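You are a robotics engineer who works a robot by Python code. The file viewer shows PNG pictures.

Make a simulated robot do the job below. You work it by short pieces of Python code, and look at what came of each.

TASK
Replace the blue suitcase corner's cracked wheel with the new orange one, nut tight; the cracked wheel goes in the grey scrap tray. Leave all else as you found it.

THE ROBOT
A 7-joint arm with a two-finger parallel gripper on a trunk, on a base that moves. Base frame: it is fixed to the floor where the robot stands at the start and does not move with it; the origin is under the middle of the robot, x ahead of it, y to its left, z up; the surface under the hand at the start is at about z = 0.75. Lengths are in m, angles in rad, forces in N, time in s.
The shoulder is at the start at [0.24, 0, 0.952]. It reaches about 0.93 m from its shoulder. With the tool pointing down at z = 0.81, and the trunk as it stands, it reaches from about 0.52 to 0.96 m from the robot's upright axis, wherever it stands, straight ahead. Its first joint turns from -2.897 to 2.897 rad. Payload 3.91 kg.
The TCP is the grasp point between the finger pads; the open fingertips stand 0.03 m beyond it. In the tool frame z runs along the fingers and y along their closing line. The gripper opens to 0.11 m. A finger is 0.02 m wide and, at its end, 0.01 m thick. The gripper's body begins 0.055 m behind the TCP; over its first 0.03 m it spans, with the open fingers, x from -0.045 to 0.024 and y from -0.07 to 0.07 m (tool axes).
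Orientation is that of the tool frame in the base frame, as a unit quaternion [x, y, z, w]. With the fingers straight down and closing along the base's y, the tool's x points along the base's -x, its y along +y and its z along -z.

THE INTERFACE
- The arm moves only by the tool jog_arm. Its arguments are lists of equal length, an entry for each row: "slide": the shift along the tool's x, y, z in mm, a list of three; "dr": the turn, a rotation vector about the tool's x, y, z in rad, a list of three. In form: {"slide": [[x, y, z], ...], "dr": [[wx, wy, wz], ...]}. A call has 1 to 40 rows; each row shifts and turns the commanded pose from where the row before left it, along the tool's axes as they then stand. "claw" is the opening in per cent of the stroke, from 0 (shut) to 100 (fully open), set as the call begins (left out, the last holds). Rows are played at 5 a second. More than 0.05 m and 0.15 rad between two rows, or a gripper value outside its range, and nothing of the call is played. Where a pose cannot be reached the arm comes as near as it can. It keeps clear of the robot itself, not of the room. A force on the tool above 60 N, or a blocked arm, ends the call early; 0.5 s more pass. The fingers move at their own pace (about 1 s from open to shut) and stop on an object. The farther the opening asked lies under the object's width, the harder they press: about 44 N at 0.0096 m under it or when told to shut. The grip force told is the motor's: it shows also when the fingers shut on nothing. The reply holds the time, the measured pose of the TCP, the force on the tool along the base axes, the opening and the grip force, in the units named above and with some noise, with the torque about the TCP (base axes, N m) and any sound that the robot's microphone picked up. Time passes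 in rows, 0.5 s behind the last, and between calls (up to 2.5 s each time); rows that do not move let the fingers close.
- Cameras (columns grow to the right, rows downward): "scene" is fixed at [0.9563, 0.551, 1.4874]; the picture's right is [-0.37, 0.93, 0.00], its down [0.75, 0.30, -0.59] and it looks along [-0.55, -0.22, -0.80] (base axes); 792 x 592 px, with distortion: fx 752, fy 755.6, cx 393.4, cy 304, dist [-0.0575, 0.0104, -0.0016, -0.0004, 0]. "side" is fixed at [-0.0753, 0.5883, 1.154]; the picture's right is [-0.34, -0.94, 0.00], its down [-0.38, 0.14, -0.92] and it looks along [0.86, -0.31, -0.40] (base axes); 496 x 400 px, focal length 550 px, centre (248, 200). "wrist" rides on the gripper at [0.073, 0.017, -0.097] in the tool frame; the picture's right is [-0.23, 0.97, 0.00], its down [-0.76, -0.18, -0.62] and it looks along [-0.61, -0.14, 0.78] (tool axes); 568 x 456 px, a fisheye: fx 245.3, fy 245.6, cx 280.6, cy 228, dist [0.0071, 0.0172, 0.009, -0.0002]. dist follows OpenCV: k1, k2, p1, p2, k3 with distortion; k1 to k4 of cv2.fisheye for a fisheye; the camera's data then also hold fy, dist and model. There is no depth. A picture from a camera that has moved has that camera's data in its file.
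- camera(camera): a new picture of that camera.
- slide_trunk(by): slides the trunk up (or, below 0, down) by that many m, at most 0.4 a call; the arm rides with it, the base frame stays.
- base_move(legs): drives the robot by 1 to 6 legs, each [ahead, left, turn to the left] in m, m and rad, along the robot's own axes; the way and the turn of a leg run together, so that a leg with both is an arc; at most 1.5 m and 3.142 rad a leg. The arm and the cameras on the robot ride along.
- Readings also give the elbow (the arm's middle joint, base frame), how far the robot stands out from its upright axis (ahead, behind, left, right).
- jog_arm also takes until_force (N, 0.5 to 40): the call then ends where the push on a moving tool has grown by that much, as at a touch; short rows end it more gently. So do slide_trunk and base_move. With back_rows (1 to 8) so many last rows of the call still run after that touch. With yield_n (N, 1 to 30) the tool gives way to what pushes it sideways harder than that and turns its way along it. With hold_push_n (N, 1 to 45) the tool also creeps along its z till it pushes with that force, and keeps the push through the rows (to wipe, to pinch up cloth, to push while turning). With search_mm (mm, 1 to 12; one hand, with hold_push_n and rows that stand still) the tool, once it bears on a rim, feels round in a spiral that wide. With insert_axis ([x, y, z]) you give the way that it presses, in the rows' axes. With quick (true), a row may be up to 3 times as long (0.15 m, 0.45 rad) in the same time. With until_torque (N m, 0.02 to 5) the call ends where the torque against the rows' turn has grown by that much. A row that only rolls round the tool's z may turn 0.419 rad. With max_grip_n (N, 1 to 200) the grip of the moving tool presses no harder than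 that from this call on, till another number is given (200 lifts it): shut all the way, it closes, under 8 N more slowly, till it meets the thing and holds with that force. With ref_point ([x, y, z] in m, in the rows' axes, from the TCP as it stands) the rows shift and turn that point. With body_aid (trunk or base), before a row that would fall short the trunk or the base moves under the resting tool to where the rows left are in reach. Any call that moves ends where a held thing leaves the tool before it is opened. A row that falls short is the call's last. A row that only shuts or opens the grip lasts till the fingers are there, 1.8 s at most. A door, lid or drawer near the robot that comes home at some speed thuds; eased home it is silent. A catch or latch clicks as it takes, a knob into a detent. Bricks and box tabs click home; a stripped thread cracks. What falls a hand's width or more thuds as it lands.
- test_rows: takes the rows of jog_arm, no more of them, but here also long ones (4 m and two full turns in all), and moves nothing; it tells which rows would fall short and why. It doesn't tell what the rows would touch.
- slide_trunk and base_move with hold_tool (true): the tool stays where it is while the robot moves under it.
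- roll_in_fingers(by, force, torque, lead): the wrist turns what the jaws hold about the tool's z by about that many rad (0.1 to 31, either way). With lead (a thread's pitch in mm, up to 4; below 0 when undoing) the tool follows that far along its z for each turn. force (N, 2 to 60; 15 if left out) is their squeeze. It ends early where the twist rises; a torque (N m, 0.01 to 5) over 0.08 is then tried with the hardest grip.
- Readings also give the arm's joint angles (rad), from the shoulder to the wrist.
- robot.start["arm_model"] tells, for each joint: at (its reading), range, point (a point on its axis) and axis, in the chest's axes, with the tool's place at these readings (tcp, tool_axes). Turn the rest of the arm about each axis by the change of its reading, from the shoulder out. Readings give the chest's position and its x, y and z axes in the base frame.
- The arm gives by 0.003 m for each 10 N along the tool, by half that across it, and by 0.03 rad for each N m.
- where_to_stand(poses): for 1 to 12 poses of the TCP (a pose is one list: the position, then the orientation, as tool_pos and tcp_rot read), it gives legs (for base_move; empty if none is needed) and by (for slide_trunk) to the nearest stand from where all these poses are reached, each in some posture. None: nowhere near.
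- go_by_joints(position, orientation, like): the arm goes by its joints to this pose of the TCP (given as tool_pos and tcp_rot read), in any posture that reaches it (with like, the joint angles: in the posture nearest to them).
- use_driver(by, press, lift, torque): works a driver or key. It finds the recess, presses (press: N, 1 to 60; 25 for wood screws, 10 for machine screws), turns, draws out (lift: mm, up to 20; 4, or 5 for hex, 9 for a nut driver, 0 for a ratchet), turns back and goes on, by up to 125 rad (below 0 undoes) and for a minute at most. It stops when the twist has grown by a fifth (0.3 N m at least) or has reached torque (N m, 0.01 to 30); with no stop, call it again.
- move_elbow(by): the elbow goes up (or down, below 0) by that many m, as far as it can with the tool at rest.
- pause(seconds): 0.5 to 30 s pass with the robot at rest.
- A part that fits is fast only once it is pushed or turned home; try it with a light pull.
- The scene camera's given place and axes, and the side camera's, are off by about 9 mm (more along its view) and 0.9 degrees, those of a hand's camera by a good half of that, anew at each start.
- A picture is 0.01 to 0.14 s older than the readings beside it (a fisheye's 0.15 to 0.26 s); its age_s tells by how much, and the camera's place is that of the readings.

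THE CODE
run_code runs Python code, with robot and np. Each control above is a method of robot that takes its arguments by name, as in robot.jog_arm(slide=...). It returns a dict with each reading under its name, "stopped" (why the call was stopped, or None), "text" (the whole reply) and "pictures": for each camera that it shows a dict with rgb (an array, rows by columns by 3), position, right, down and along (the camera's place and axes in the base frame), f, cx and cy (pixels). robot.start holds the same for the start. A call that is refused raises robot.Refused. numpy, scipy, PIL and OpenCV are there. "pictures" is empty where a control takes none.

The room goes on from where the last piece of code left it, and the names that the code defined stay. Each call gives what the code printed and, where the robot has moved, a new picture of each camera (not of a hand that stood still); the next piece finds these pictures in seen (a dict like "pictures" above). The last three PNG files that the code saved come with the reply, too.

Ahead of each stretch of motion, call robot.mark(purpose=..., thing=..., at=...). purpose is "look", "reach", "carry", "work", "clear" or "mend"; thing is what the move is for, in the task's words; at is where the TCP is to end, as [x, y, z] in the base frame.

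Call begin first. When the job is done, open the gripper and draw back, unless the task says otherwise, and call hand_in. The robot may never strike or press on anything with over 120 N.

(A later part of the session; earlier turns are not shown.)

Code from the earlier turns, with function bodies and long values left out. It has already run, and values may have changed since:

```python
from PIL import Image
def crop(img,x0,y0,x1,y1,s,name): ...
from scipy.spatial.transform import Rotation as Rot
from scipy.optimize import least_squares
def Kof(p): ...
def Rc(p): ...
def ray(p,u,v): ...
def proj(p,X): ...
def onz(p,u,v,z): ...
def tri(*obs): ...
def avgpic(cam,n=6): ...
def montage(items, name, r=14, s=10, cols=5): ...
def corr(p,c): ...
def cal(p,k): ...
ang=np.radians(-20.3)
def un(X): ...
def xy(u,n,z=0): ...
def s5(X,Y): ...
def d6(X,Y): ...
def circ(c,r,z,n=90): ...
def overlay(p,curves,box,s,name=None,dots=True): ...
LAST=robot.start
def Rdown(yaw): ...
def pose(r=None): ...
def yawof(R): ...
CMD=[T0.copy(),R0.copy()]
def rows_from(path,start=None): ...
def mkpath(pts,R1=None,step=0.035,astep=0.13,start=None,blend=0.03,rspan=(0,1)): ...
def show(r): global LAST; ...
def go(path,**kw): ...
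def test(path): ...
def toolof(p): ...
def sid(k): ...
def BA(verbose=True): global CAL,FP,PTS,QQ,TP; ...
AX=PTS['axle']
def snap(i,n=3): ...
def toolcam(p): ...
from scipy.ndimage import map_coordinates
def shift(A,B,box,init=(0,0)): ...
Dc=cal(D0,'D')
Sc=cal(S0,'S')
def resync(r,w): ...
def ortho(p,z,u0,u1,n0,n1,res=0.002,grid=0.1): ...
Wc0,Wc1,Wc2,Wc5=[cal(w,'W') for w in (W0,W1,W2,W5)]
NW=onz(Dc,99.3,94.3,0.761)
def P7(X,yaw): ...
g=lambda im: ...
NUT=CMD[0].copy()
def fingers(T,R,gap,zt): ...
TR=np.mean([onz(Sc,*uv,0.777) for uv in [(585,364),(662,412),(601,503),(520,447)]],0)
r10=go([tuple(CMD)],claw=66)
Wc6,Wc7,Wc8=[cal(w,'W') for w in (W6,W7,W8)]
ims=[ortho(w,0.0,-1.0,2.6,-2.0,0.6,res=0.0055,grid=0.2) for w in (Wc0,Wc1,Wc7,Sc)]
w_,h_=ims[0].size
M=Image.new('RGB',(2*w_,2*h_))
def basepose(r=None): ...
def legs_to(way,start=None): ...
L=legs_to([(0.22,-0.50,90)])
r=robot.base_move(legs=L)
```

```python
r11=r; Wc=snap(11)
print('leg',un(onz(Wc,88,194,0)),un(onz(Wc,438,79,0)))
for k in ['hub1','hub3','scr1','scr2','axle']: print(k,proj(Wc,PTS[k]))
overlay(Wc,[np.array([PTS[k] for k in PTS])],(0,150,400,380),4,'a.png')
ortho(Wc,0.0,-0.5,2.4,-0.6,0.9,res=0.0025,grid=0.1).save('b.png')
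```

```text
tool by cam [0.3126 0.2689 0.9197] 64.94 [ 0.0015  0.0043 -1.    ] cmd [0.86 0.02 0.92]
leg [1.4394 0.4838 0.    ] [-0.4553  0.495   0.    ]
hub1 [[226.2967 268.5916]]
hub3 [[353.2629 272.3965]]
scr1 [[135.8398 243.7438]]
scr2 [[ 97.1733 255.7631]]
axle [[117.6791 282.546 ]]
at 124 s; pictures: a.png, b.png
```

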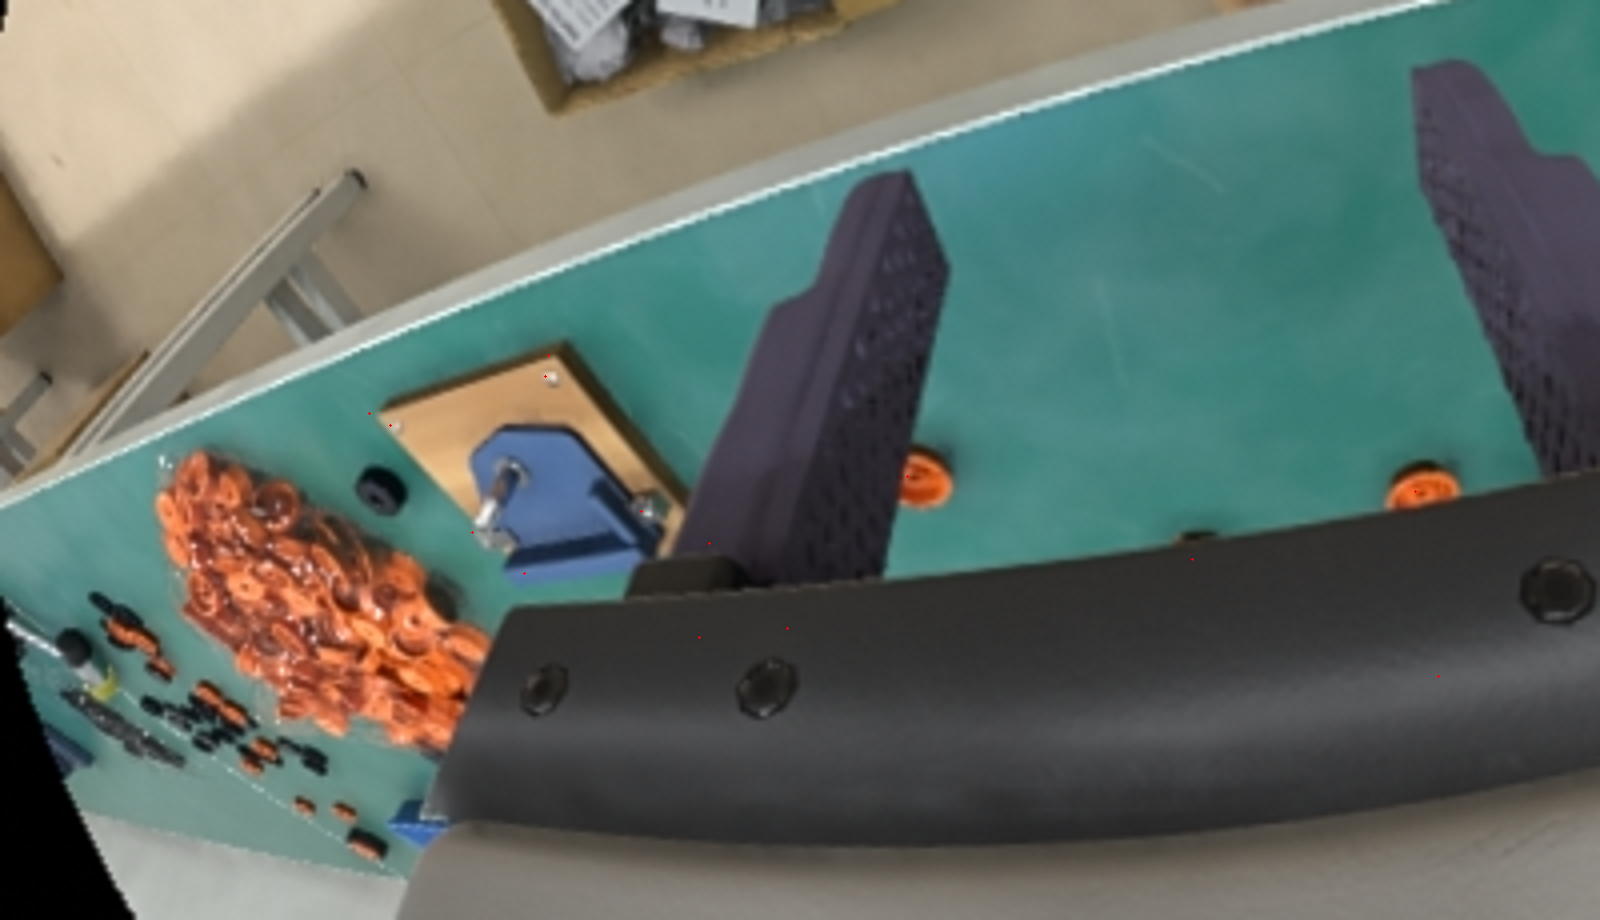

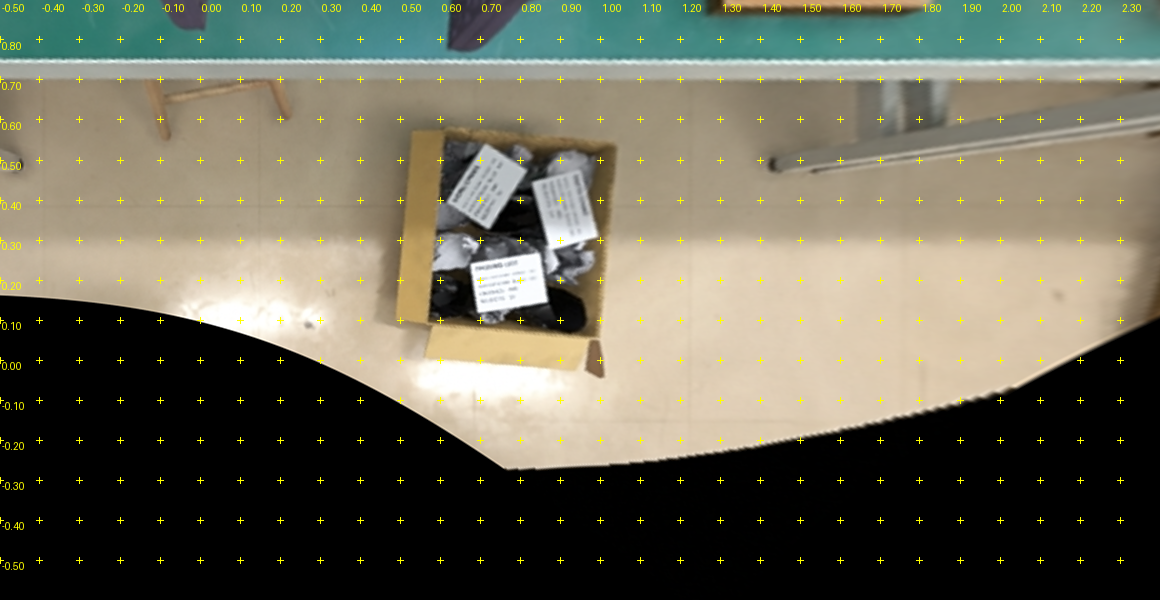

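```python
X,e=tri((Wc,90.0,360.3),(Dc,99.3,94.3)); print(un(X),e)
L=legs_to([(1.20,-0.50,90),(1.37,-0.32,90),(1.37,-0.02,90)]); print(L)
r12=robot.base_move(legs=L); show(r12); print(basepose())
Wc=snap(12)
crop(W12['rgb'],130,60,450,320,4,'a.png')
```

```text
[1.3776 0.9904 0.7601] [0.001, 0.001]
[[0.006351239204718023, -0.9795924037356117, 0.004494488640047756], [0.18, -0.17000000000000015, 0.0], [0.3, 1.8369701987210297e-17, 0.0]]
clock: 135.1
tool_pos: [1.5668, 0.3257, 0.9183]
tcp_rot: [-0.538, 0.843, -0.001, 0.0]
ft_force: [-0.7, 0.5, -0.3]
wrist_torque: [0.01, -0.04, 0.0]
finger_gap: 0.0727
finger_force: 0.0
joint angles: [0.559, 1.824, -1.464, 1.14, -1.384, 1.77, -2.445]
elbow: [1.6241, -0.0252, 1.047]
trunk travel left (down, up): [-0.467, 0.215]
robot x, y, heading: [1.2848, -0.4896, 1.221]
stands out: [0.912, 0.34, 0.34, 0.34]
chest position: [1.3382, -0.3596, 0.953]
chest axes: [[0.3433, 0.9392, -0.0002], [-0.9392, 0.3433, 0.0], [0.0001, 0.0001, 1.0]]
stopped: None
yaw deg 65.09 z axis [ 0.0011 -0.0017 -1.    ]
[ 1.3749 -0.0134  1.5753]
tool by cam [1.5662 0.3261 0.9194] 65.31 [-0.0002  0.001  -1.    ] cmd [0.86 0.02 0.92]
at 135 s; pictures: scene, wrist, side, a.png
```

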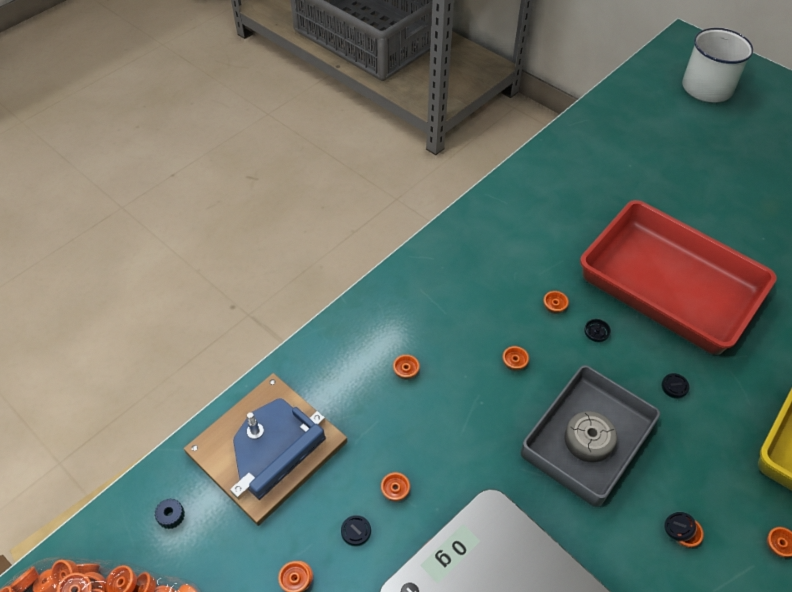

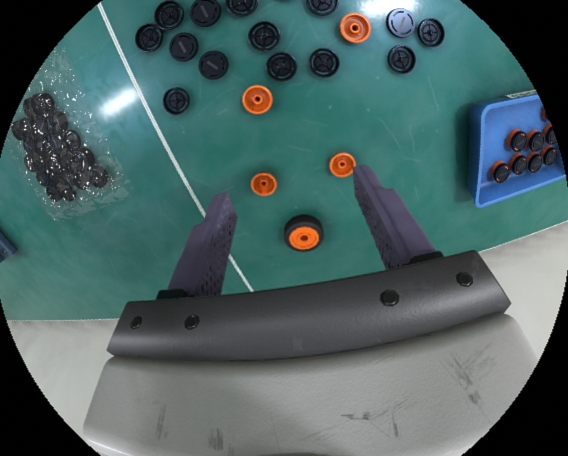

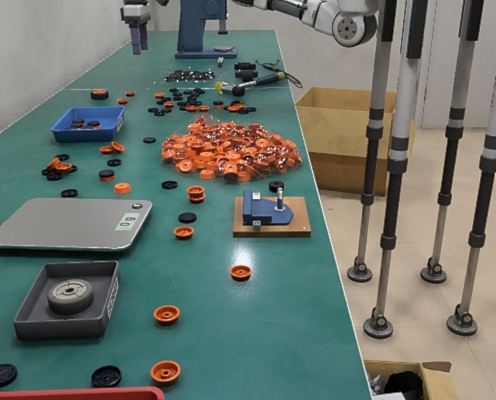

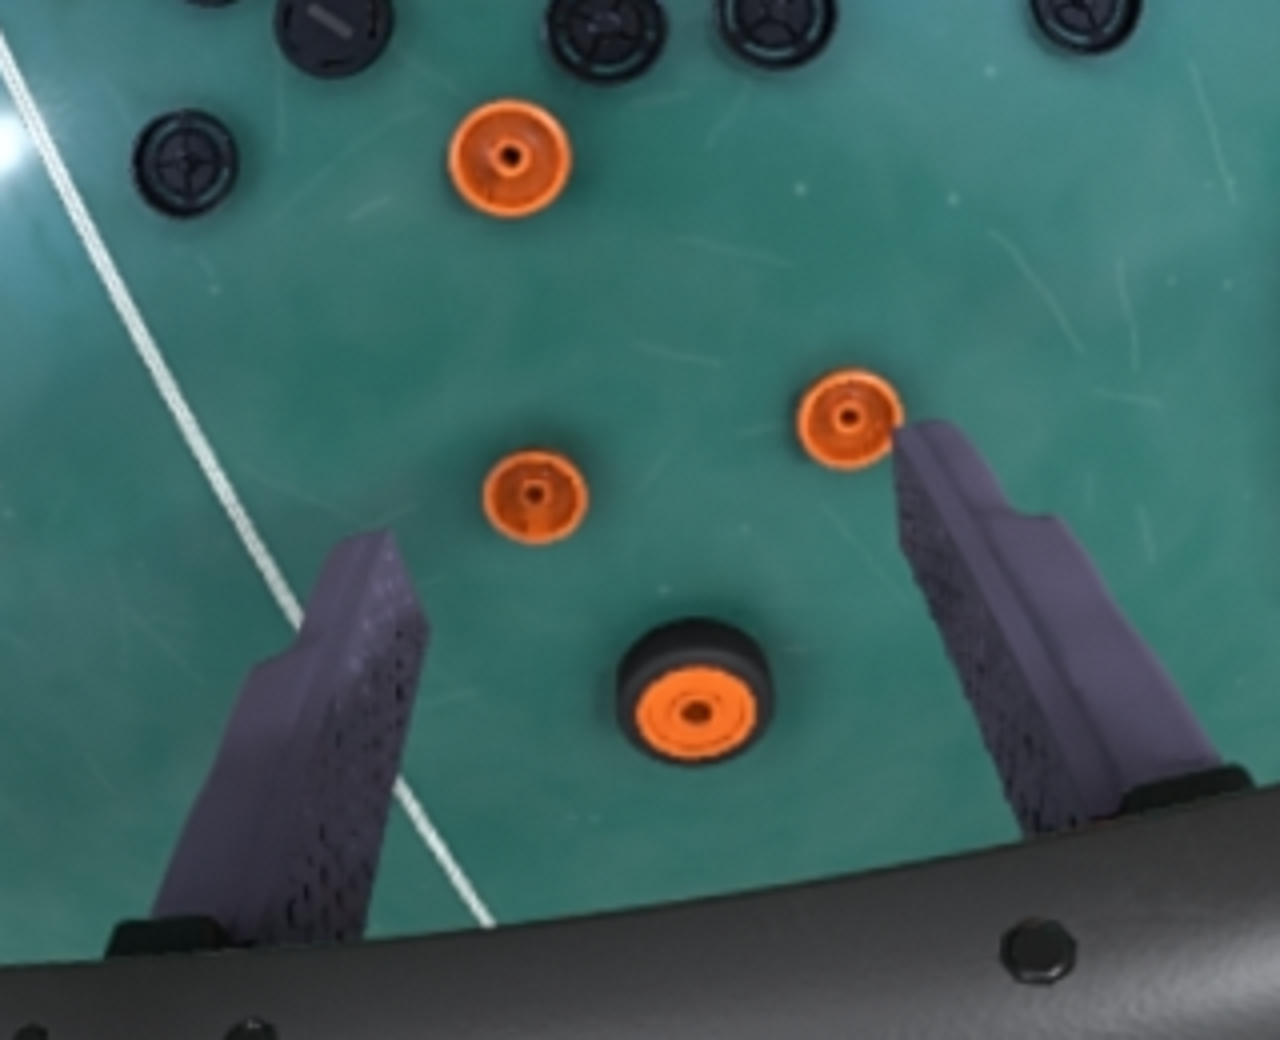

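```python
NW=onz(Wc,303.7,237.5,0.7725); print(NW,un(NW))
print(tri((Wc,303.7,237.5),(Dc,99.0,91.6)))
resync(r12,W12); hd=r12['robot x, y, heading'][2]; H=np.array([np.cos(hd),np.sin(hd),0])
print('chest',un(np.array(r12['chest position'])))
for adv in (0.045,0.055,0.065,0.075):
    q=NW-H*adv
    print(adv); test(mkpath([[q[0],q[1],0.85],[q[0],q[1],0.784]],Rdown(np.radians(55))))
overlay(Wc,[circ(NW,.0195,.7725),circ(NW,.027,.767),circ(NW,.027,.756)],(275,205,335,260),16,'a.png')
```

```text
[1.6315 0.4492 0.7725] [1.3743 0.9873 0.7725]
(array([1.633 , 0.4516, 0.7684]), [0.0006, 0.0006])
chest [1.3798 0.127  0.953 ]
0.045
7 every row is in reach
0.055
7 every row is in reach
0.065
6 every row is in reach
0.075
6 every row is in reach
at 135 s; pictures: scene, wrist, side, a.png
```

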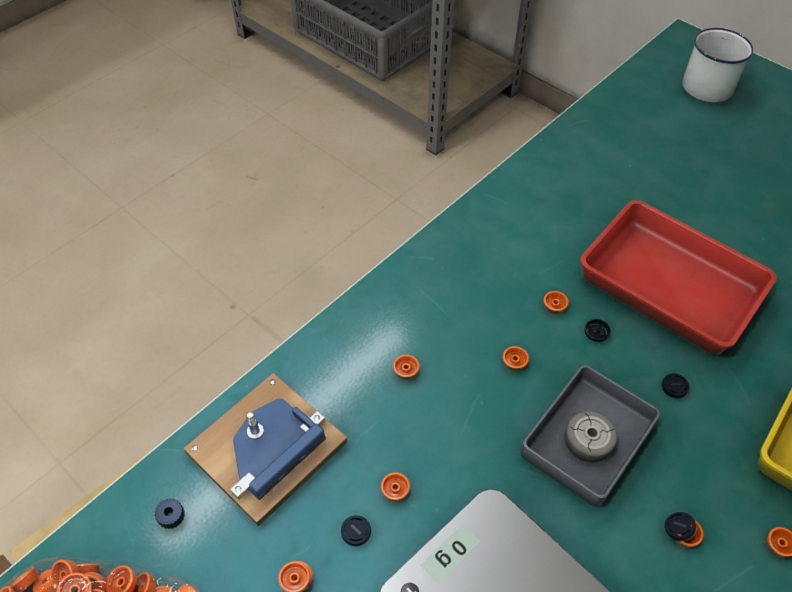

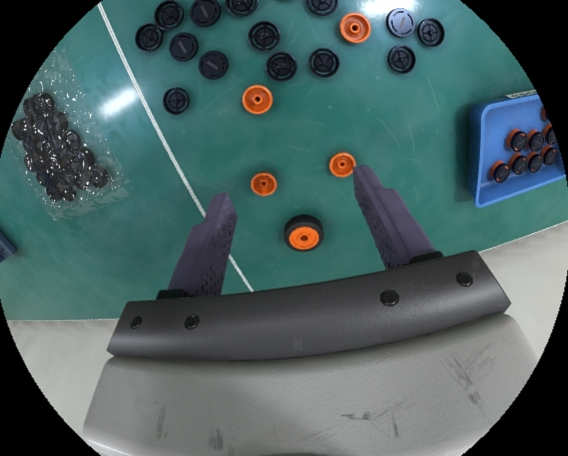

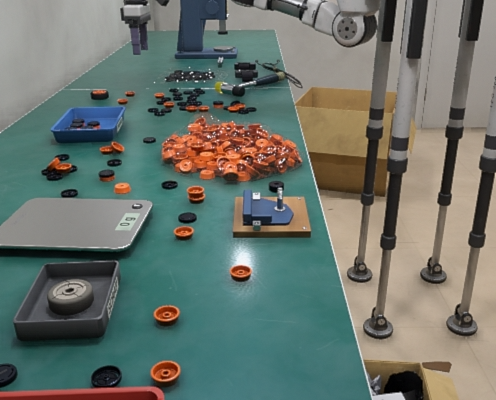

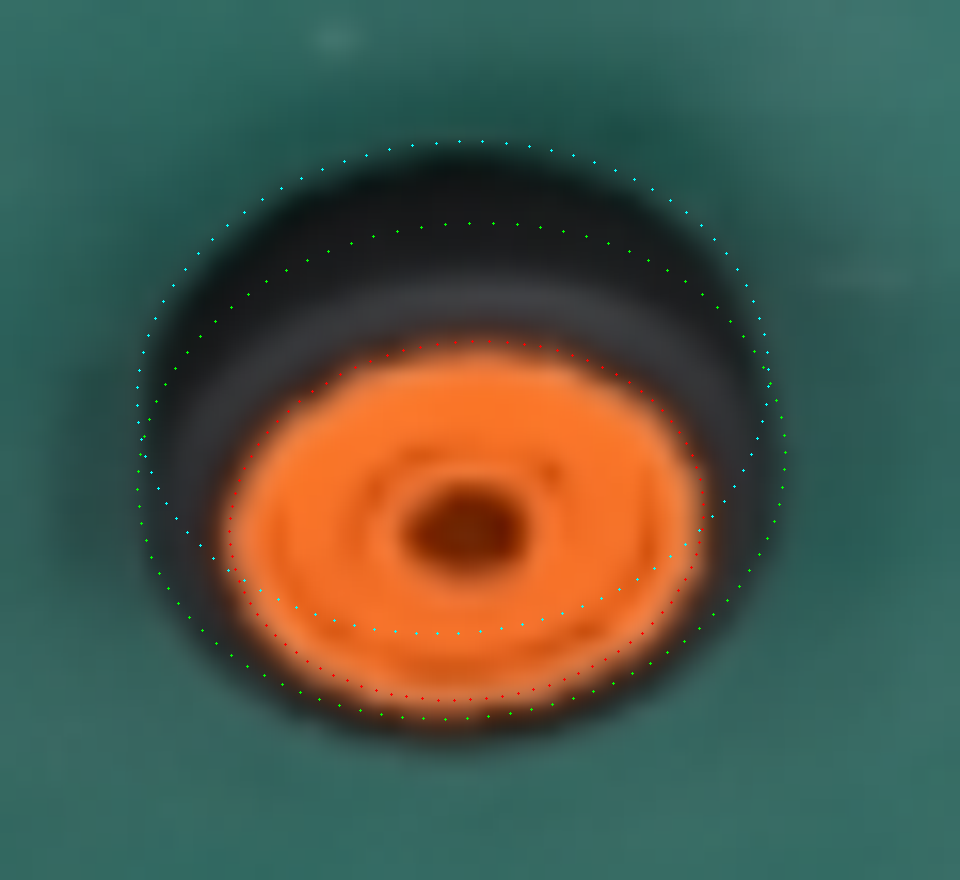

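```python
robot.mark(purpose='reach',thing='new orange wheel',at=[NW[0],NW[1],0.785])
r=robot.base_move(legs=[[0.06,0,0]]); show(r); print(basepose())
if not r['stopped']:
    w=avgpic('wrist',1); resync(r,w)
    r13=go(mkpath([[NW[0]-.003,NW[1]-.006,0.85],[NW[0],NW[1]+0.0005,0.815]],Rdown(np.radians(52)),step=0.03),claw=62)
    Wc=snap(13)
    overlay(Wc,[circ(NW,.0195,.7725),circ(NW,.027,.767),circ(NW,.027,.756)],(225,110,365,250),9,'a.png')
```

```text
clock: 136.3
tool_pos: [1.5872, 0.3803, 0.9181]
tcp_rot: [-0.538, 0.843, -0.002, 0.001]
ft_force: [0.9, 0.6, -0.2]
wrist_torque: [0.02, 0.0, 0.03]
finger_gap: 0.0727
finger_force: 0.1
joint angles: [0.559, 1.824, -1.464, 1.14, -1.384, 1.77, -2.445]
elbow: [1.6456, 0.0323, 1.0465]
trunk travel left (down, up): [-0.467, 0.215]
robot x, y, heading: [1.3105, -0.4357, 1.224]
stands out: [0.912, 0.34, 0.34, 0.34]
chest position: [1.3573, -0.3043, 0.9513]
chest axes: [[0.3433, 0.9392, -0.0003], [-0.9392, 0.3433, 0.0], [0.0001, 0.0002, 1.0]]
stopped: None
yaw deg 65.09 z axis [ 0.0038 -0.0023 -1.    ]
[1.3803 0.046  1.5783]
clock: 138.1
tool_pos: [1.6312, 0.4498, 0.8151]
tcp_rot: [-0.438, 0.899, -0.001, 0.0]
ft_force: [0.2, -1.1, -0.7]
wrist_torque: [-0.01, 0.02, 0.0]
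finger_gap: 0.0688
finger_force: 0.1
joint angles: [0.325, 1.679, -1.588, 0.654, -1.492, 1.648, -2.496]
elbow: [1.5872, 0.0958, 0.9909]
joints allow a turn about the tool's z of: [5.411, -0.524]
trunk travel left (down, up): [-0.467, 0.215]
robot x, y, heading: [1.3106, -0.4353, 1.224]
stands out: [0.989, 0.34, 0.34, 0.34]
chest position: [1.3573, -0.3042, 0.9514]
chest axes: [[0.3434, 0.9392, 0.0001], [-0.9392, 0.3434, 0.0], [0.0, -0.0001, 1.0]]
stopped: None
yaw deg 51.95 z axis [ 0.0009 -0.0018 -1.    ]
tool by cam [1.6303 0.4502 0.8158] 51.95 [ 0.0011 -0.0022 -1.    ] cmd [1.6315 0.4497 0.815 ]
at 138 s; pictures: scene, wrist, side, a.png
```

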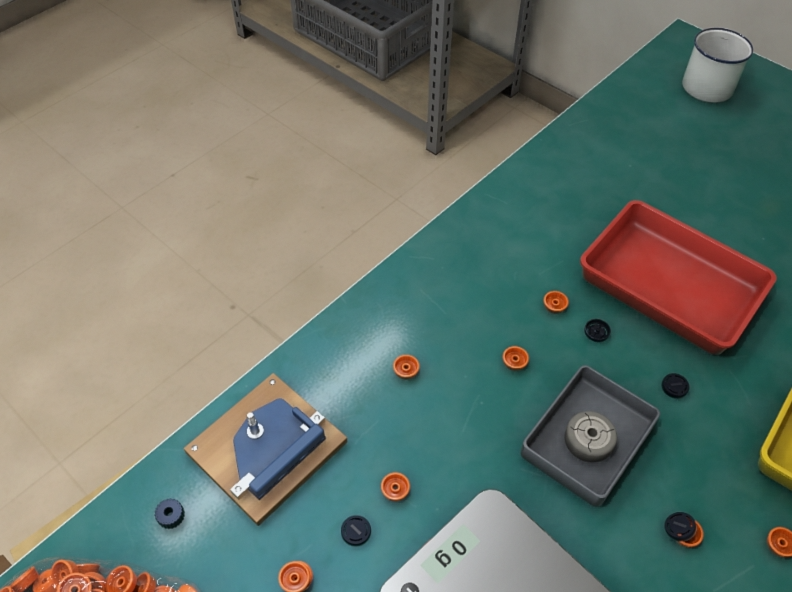

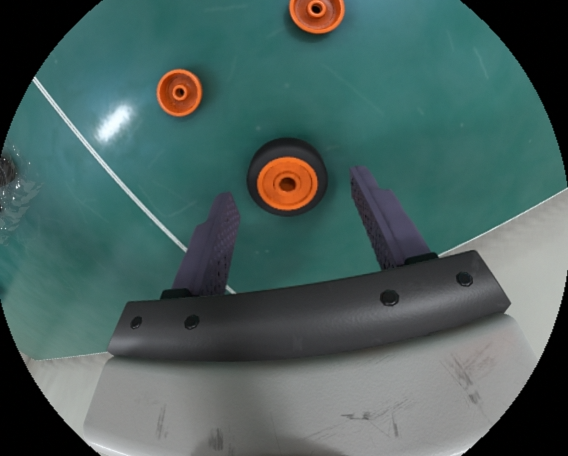

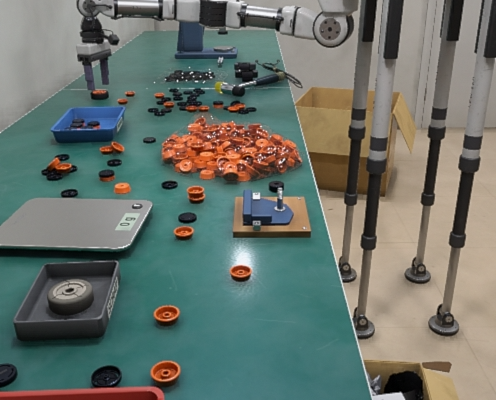

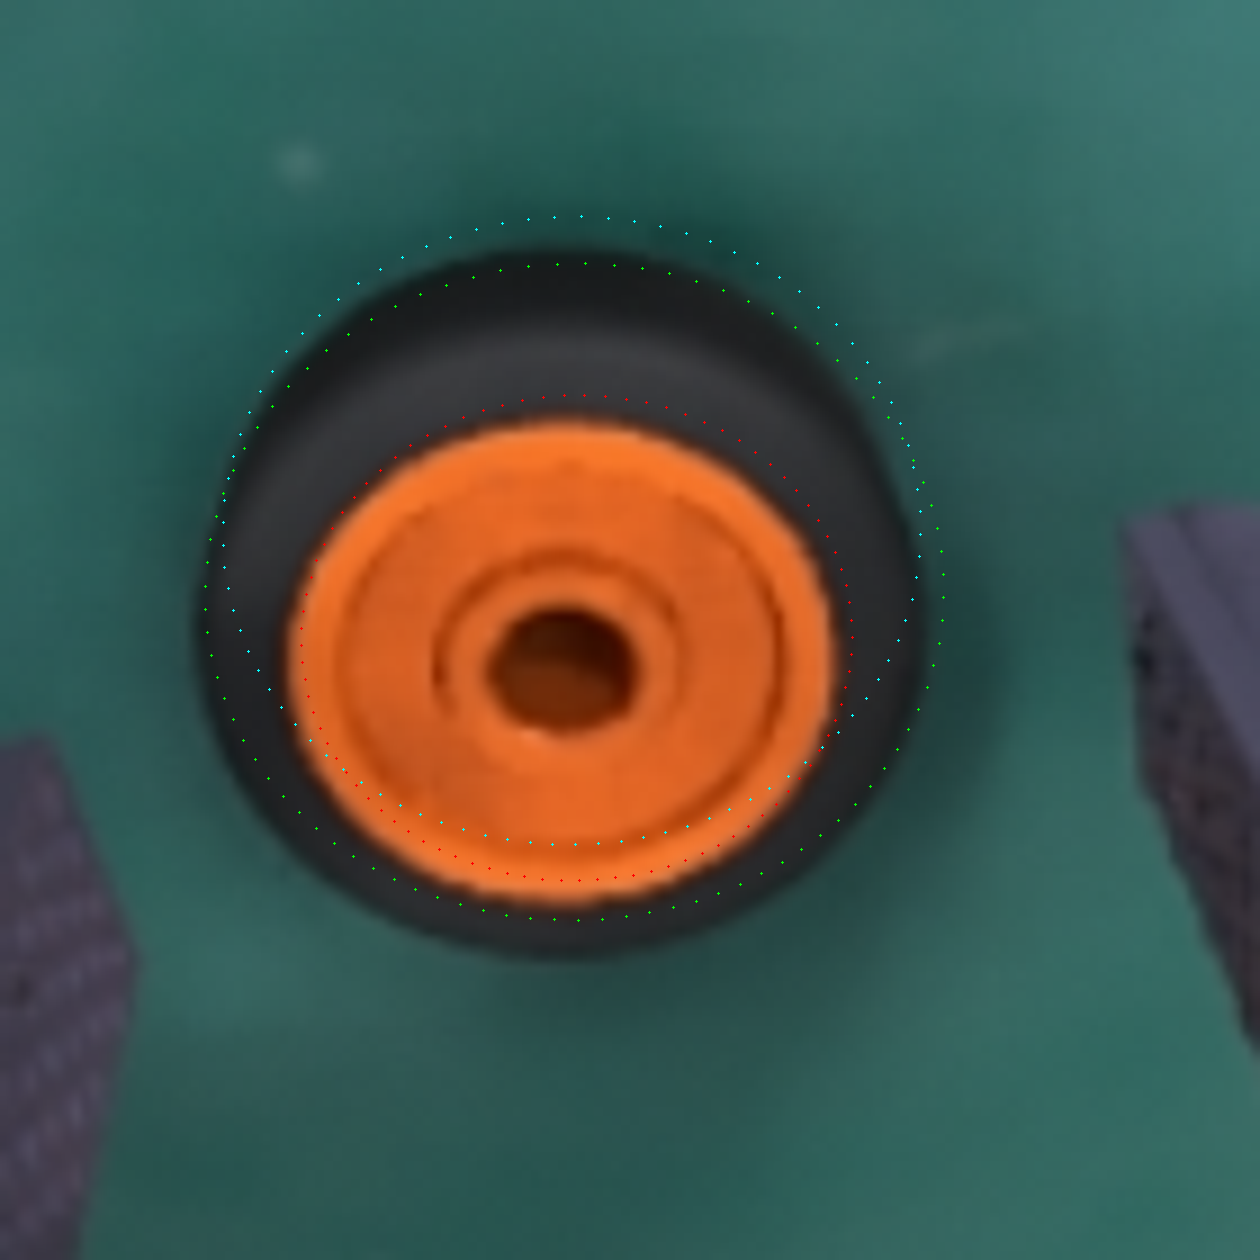

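```python
def edgepts(p,c,r,z,sign,w=0.002,chan=None,angs=None):
    g=p['rgb'].astype(float); g=g@[.299,.587,.114] if chan is None else g[...,chan]
    out=[]
    for t in (np.linspace(0,2*np.pi,72,endpoint=False) if angs is None else angs):
        rr=np.linspace(r-w,r+w,61); X=np.c_[c[0]+rr*np.cos(t),c[1]+rr*np.sin(t),np.full(61,z)]
        q=proj(p,X); v=map_coordinates(g,[q[:,1],q[:,0]],order=3); d=np.gradient(v)*sign
        i=np.argmax(d)
        if 2<i<58: out.append(q[i])
    return np.array(out)
def fitcirc(p,c,r,z,sign,free='z',**kw):
    x=np.array([c[0],c[1],z if free=='z' else r])
    for k in range(2):
        zz,rr=(x[2],r) if free=='z' else (z,x[2])
        q=edgepts(p,x[:2],rr,zz,sign,**kw); rays=np.array([ray(p,*a)[1] for a in q]); o=np.array(p['position'])
        def f(x):
            zz,rr=(x[2],r) if free=='z' else (z,x[2])
            X=o+rays*((zz-o[2])/rays[:,2:3]); return np.hypot(X[:,0]-x[0],X[:,1]-x[1])-rr
        s=least_squares(f,x,loss='cauchy',f_scale=0.0002); x=s.x
    return x,np.median(np.abs(s.fun))
np.set_printoptions(precision=5)
print('old, held',fitcirc(toolcam(W9),[0,0],.0195,.0125,-1,free='r'),fitcirc(toolcam(W8),[0,0],.0195,.0125,-1,free='r'))
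print('old, tray',fitcirc(toolcam(W10),[0,0],.0193,.0125,-1))
print('old, W7',fitcirc(toolcam(W7),[0,0],.0193,.037,-1))
print('new',fitcirc(toolcam(W13),[-.002,-.0015],.0193,.043,-1),fitcirc(toolcam(W13),[-.002,-.0015],.0193,.043,-1,free='r'))
print('bore',fitcirc(toolcam(W13),[-.002,-.0015],.0053,.043,1,free='r'))
```

```text
old, held (array([0.00087, 0.00008, 0.01913]), np.float64(9.417533863439673e-05)) (array([0.00089, 0.00009, 0.01913]), np.float64(9.380629062530864e-05))
old, tray (array([0.00037, 0.00008, 0.01336]), np.float64(6.689876220073582e-05))
old, W7 (array([-0.00005, -0.00054,  0.03855]), np.float64(0.000125083311661979))
new (array([-0.0014 , -0.00281,  0.04272]), np.float64(0.00010296625449960142)) (array([-0.00155, -0.00284,  0.01934]), np.float64(0.000103986908682175))
bore (array([-0.00127, -0.0027 ,  0.00524]), np.float64(6.598475829349684e-05))
at 138 s; pictures: none, as the robot has not moved
```

```python
G=CMD[0]+CMD[1]@np.array([-0.0016,-0.0028,0.0295]); print(G)
go(mkpath([[G[0],G[1],0.803],G],step=0.012))
r14=go([tuple(CMD)],claw=0,max_grip_n=30)
Wc=snap(14)
print('new',fitcirc(toolcam(W14),[0,0],.0193,.0135,-1))
crop(W14['rgb'],215,130,370,270,7,'a.png')
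```

```text
[1.63469 0.44926 0.7855 ]
clock: 139.2
tool_pos: [1.6337, 0.4493, 0.7843]
tcp_rot: [-0.438, 0.899, -0.001, 0.0]
ft_force: [0.5, -0.9, -0.5]
wrist_torque: [-0.02, 0.03, 0.0]
finger_gap: 0.0688
finger_force: 0.1
joint angles: [0.342, 1.641, -1.6, 0.681, -1.506, 1.606, -2.489]
elbow: [1.594, 0.0897, 0.9764]
joints allow a turn about the tool's z of: [5.411, -0.524]
trunk travel left (down, up): [-0.467, 0.215]
robot x, y, heading: [1.3106, -0.4353, 1.224]
stands out: [0.989, 0.34, 0.34, 0.34]
chest position: [1.3574, -0.3041, 0.9514]
chest axes: [[0.3434, 0.9392, 0.0], [-0.9392, 0.3434, 0.0001], [0.0001, 0.0, 1.0]]
stopped: None
yaw deg 51.95 z axis [ 0.00088 -0.0018  -1.     ]
clock: 140.1
tool_pos: [1.6337, 0.4493, 0.7844]
tcp_rot: [-0.438, 0.899, -0.001, 0.0]
ft_force: [-0.4, 0.1, 0.3]
mean force: [-0.1, -0.14, -0.05]
wrist_torque: [-0.02, -0.01, -0.01]
finger_gap: 0.0525
finger_force: 20.9
joint angles: [0.342, 1.641, -1.6, 0.681, -1.506, 1.606, -2.489]
elbow: [1.5967, 0.0893, 0.973]
joints allow a turn about the tool's z of: [5.411, -0.524]
trunk travel left (down, up): [-0.467, 0.215]
robot x, y, heading: [1.3106, -0.4353, 1.224]
stands out: [0.989, 0.34, 0.34, 0.34]
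chest position: [1.3574, -0.3042, 0.9514]
chest axes: [[0.3434, 0.9392, 0.0], [-0.9392, 0.3434, 0.0], [0.0, 0.0, 1.0]]
stopped: None
yaw deg 51.95 z axis [ 0.00088 -0.0018  -1.     ]
tool by cam [1.63418 0.44982 0.78598] 52.1 [ 0.0032  -0.00005 -0.99999] cmd [1.63469 0.44926 0.7855 ]
new (array([-0.00016,  0.00035,  0.0144 ]), np.float64(6.241913267382437e-05))
at 140 s; pictures: scene, wrist, side, a.png
```

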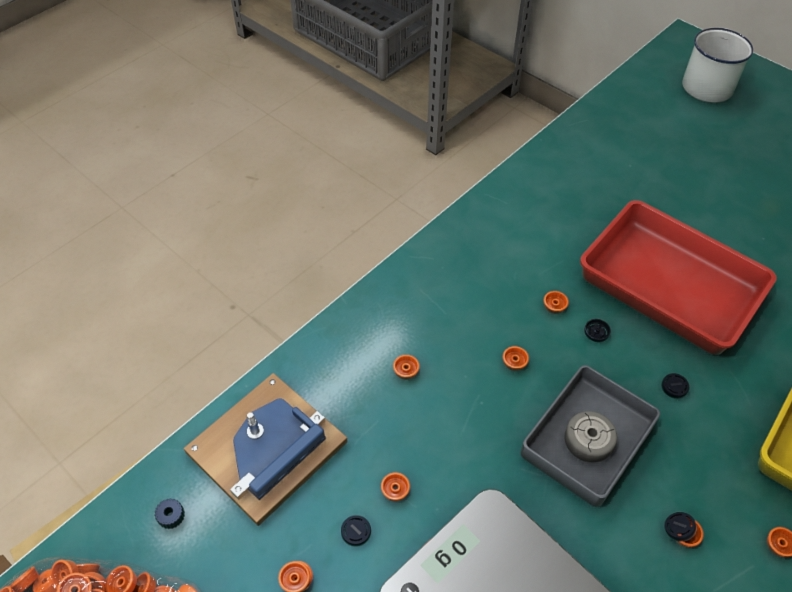

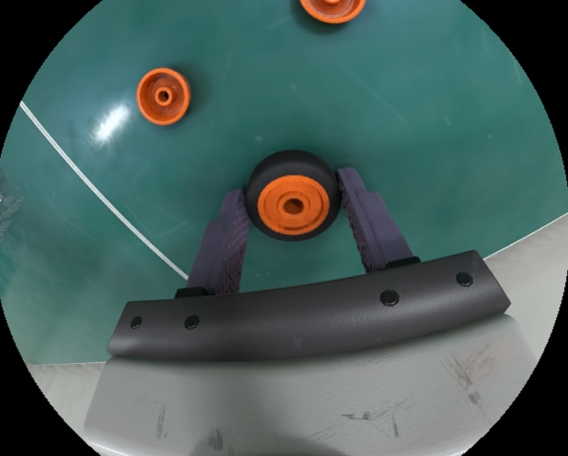

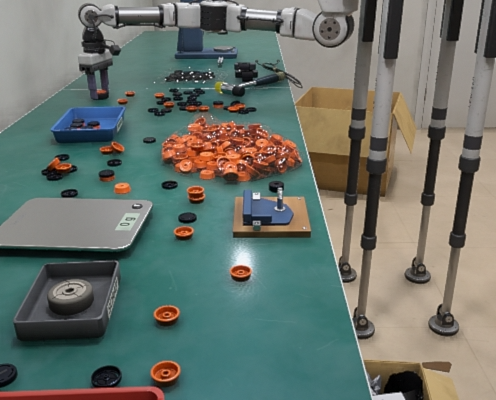

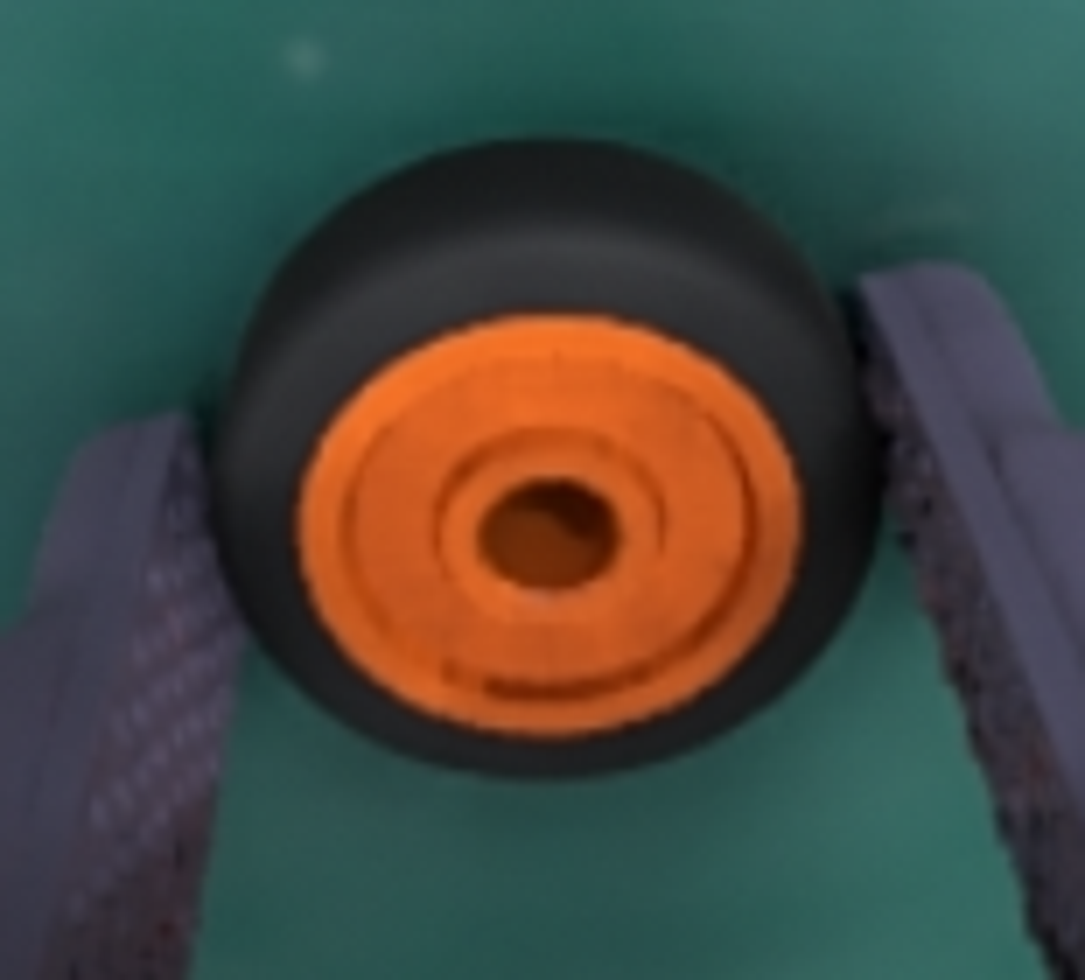

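```python
print(robot.where_to_stand(poses=[P7([AX[0],AX[1],0.805],np.radians(125)),P7([AX[0],AX[1],0.86],np.radians(125)),P7([NUT[0],NUT[1],0.785],np.radians(125))])['text'])
bx,by,hd=r14['robot x, y, heading']; Rb=Rot.from_euler('z',hd).as_matrix()
def rel(x,y,z): return np.array([bx,by,0])+Rb@np.array([x,y,z])
for tgt in [(0.45,0,0.15),(0.32,0,0.15),(0.25,0,0.15),(0.33,0.33,0.15),(0.22,0.22,0.15),(0.1,0.32,0.15)]:
    path=[(rel(0.7,0.1,0.7),Rdown(hd)),(rel(tgt[0]+0.25,tgt[1]+.02,0.35),Rdown(hd)),(rel(*tgt),Rdown(hd))]
    print(tgt); test(path)
```

```text
legs: [[0.075, 0.075, 0.0], [0.0, 0.0, 1.047]]
by: 0.1
(0.45, 0, 0.15)
3 every row is in reach
(0.32, 0, 0.15)
3 would fall short: row 3 (row 3: joint 3 at its end (1 is at the shoulder); short by 0.176 m and 0.0 rad; no clear posture reaches the last pose from here; it does with the base -0.141 m ahead and 0.141 to the left; with body_aid the robot looks for a place from which the rows are in reach)
(0.25, 0, 0.15)
3 would fall short: row 3 (row 3: joint 3 at its end (1 is at the shoulder); short by 0.26 m and 0.0 rad; no clear posture reaches the last pose from here; it does with the base -0.2 m ahead and 0.0 to the left and the trunk moved by -0.3; with body_aid the robot looks for a place from which the rows are in reach)
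(0.33, 0.33, 0.15)
3 every row is in reach
(0.22, 0.22, 0.15)
3 would fall short: row 3 (row 3: the arm would meet the robot's body; short by 0.158 m and 0.0 rad; no clear posture reaches the last pose from here; it does with the base -0.071 m ahead and -0.071 to the left; with body_aid the robot looks for a place from which the rows are in reach)
(0.1, 0.32, 0.15)
3 would fall short: row 3 (row 3: the arm would meet the robot's body; short by 0.169 m and 0.0 rad; no clear posture reaches the last pose from here; it does with the base -0.2 m ahead and 0.0 to the left and the trunk moved by -0.15; with body_aid the robot looks for a place from which the rows are in reach)
at 140 s; pictures: scene, wrist, side
```

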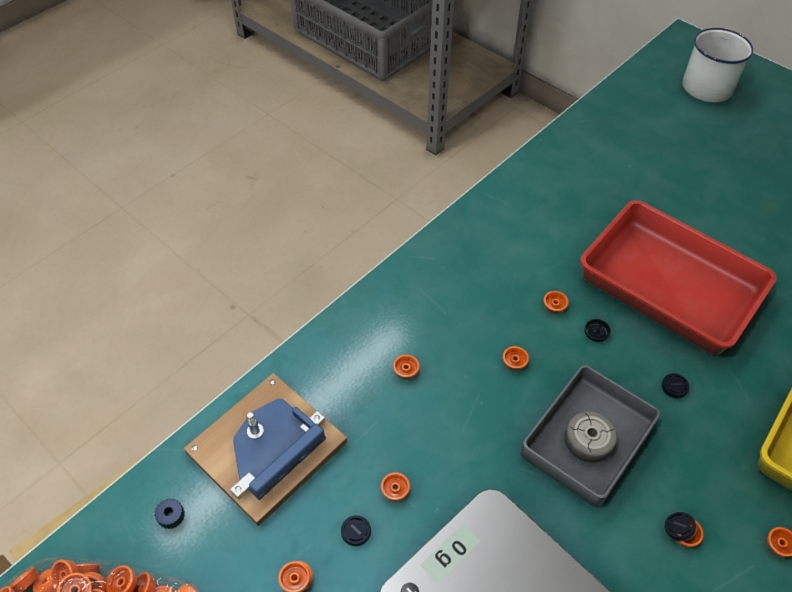

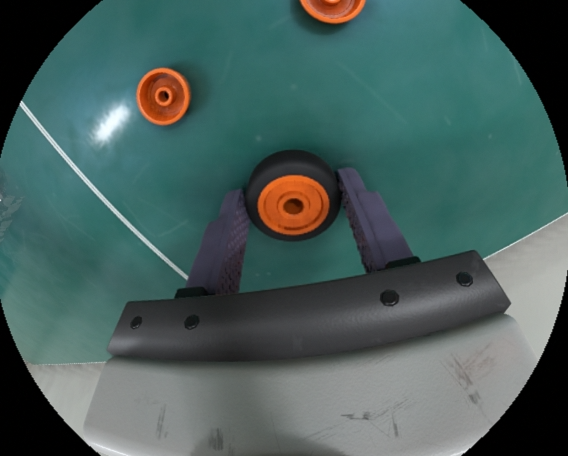

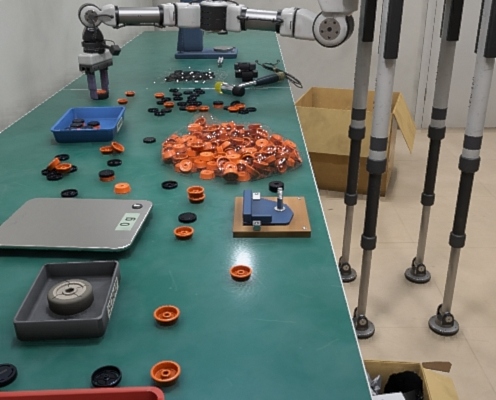

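```python
resync(r14,W14)
P2=np.array([1.32,0.052]); a=un(AX); dv=a[:2]-P2; h2=np.degrees(np.arctan2(dv[1],dv[0])); print(h2,np.linalg.norm(dv))
robot.mark(purpose='carry',thing='new orange wheel',at=[AX[0],AX[1],0.805])
q=rel(np.linalg.norm(dv)-0.005,0.0,0.90)
r=go(mkpath([[CMD[0][0],CMD[0][1],0.83],q],Rdown(np.radians(61)),step=0.03,rspan=(0.2,1)))
if not r['stopped'] and r['finger_gap']>0.05:
    L=legs_to([(P2[0],P2[1],h2)]); print(L)
    r15=robot.base_move(legs=L); show(r15); print(basepose())
    Wc=snap(15)
    print('new',fitcirc(toolcam(W15),[0,0],.0193,.0135,-1))
    overlay(Wc,[np.array([PTS[k] for k in PTS])],(150,40,450,280),5,'a.png')
```

```text
151.53270529136367 0.8974686330892927
clock: 141.8
tool_pos: [1.6152, 0.4035, 0.9014]
tcp_rot: [-0.507, 0.862, 0.004, -0.002]
ft_force: [0.4, -0.4, -1.3]
wrist_torque: [-0.01, 0.03, 0.02]
finger_gap: 0.0526
finger_force: 25.4
joint angles: [0.503, 1.798, -1.503, 0.976, -1.412, 1.747, -2.491]
elbow: [1.6303, 0.0496, 1.0319]
joints allow a turn about the tool's z of: [5.585, -0.524]
trunk travel left (down, up): [-0.467, 0.215]
robot x, y, heading: [1.3106, -0.4353, 1.224]
stands out: [0.941, 0.34, 0.34, 0.34]
chest position: [1.3574, -0.304, 0.9513]
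chest axes: [[0.3433, 0.9392, -0.0002], [-0.9392, 0.3433, 0.0], [0.0001, 0.0002, 1.0]]
stopped: None
yaw deg 60.93 z axis [-0.0075   0.00487 -0.99996]
[[0.037525746203294644, 0.05115012184527019, 1.0664427936336804]]
clock: 145.1
tool_pos: [0.6797, 0.2733, 0.9004]
tcp_rot: [0.871, -0.49, -0.002, 0.003]
ft_force: [-0.4, 0.1, -0.3]
wrist_torque: [-0.01, -0.01, -0.01]
finger_gap: 0.0526
finger_force: 25.5
joint angles: [0.503, 1.796, -1.503, 0.976, -1.412, 1.747, -2.489]
elbow: [0.9961, 0.112, 1.0318]
trunk travel left (down, up): [-0.467, 0.215]
robot x, y, heading: [1.255, -0.4094, 2.268]
stands out: [0.94, 0.34, 0.34, 0.34]
chest position: [1.1653, -0.3005, 0.9526]
chest axes: [[-0.6447, 0.7644, 0.0001], [-0.7644, -0.6447, 0.0], [0.0, -0.0001, 1.0]]
stopped: None
yaw deg 121.28 z axis [-0.00643 -0.00327 -0.99997]
[1.31909 0.05143 2.6223 ]
tool by cam [0.67935 0.27323 0.90152] 121.3 [-0.00821 -0.00252 -0.99996] cmd [1.61394 0.40404 0.9    ]
new (array([-0.00019,  0.00003,  0.01449]), np.float64(7.141061941577827e-05))
at 145 s; pictures: scene, wrist, side, a.png
```

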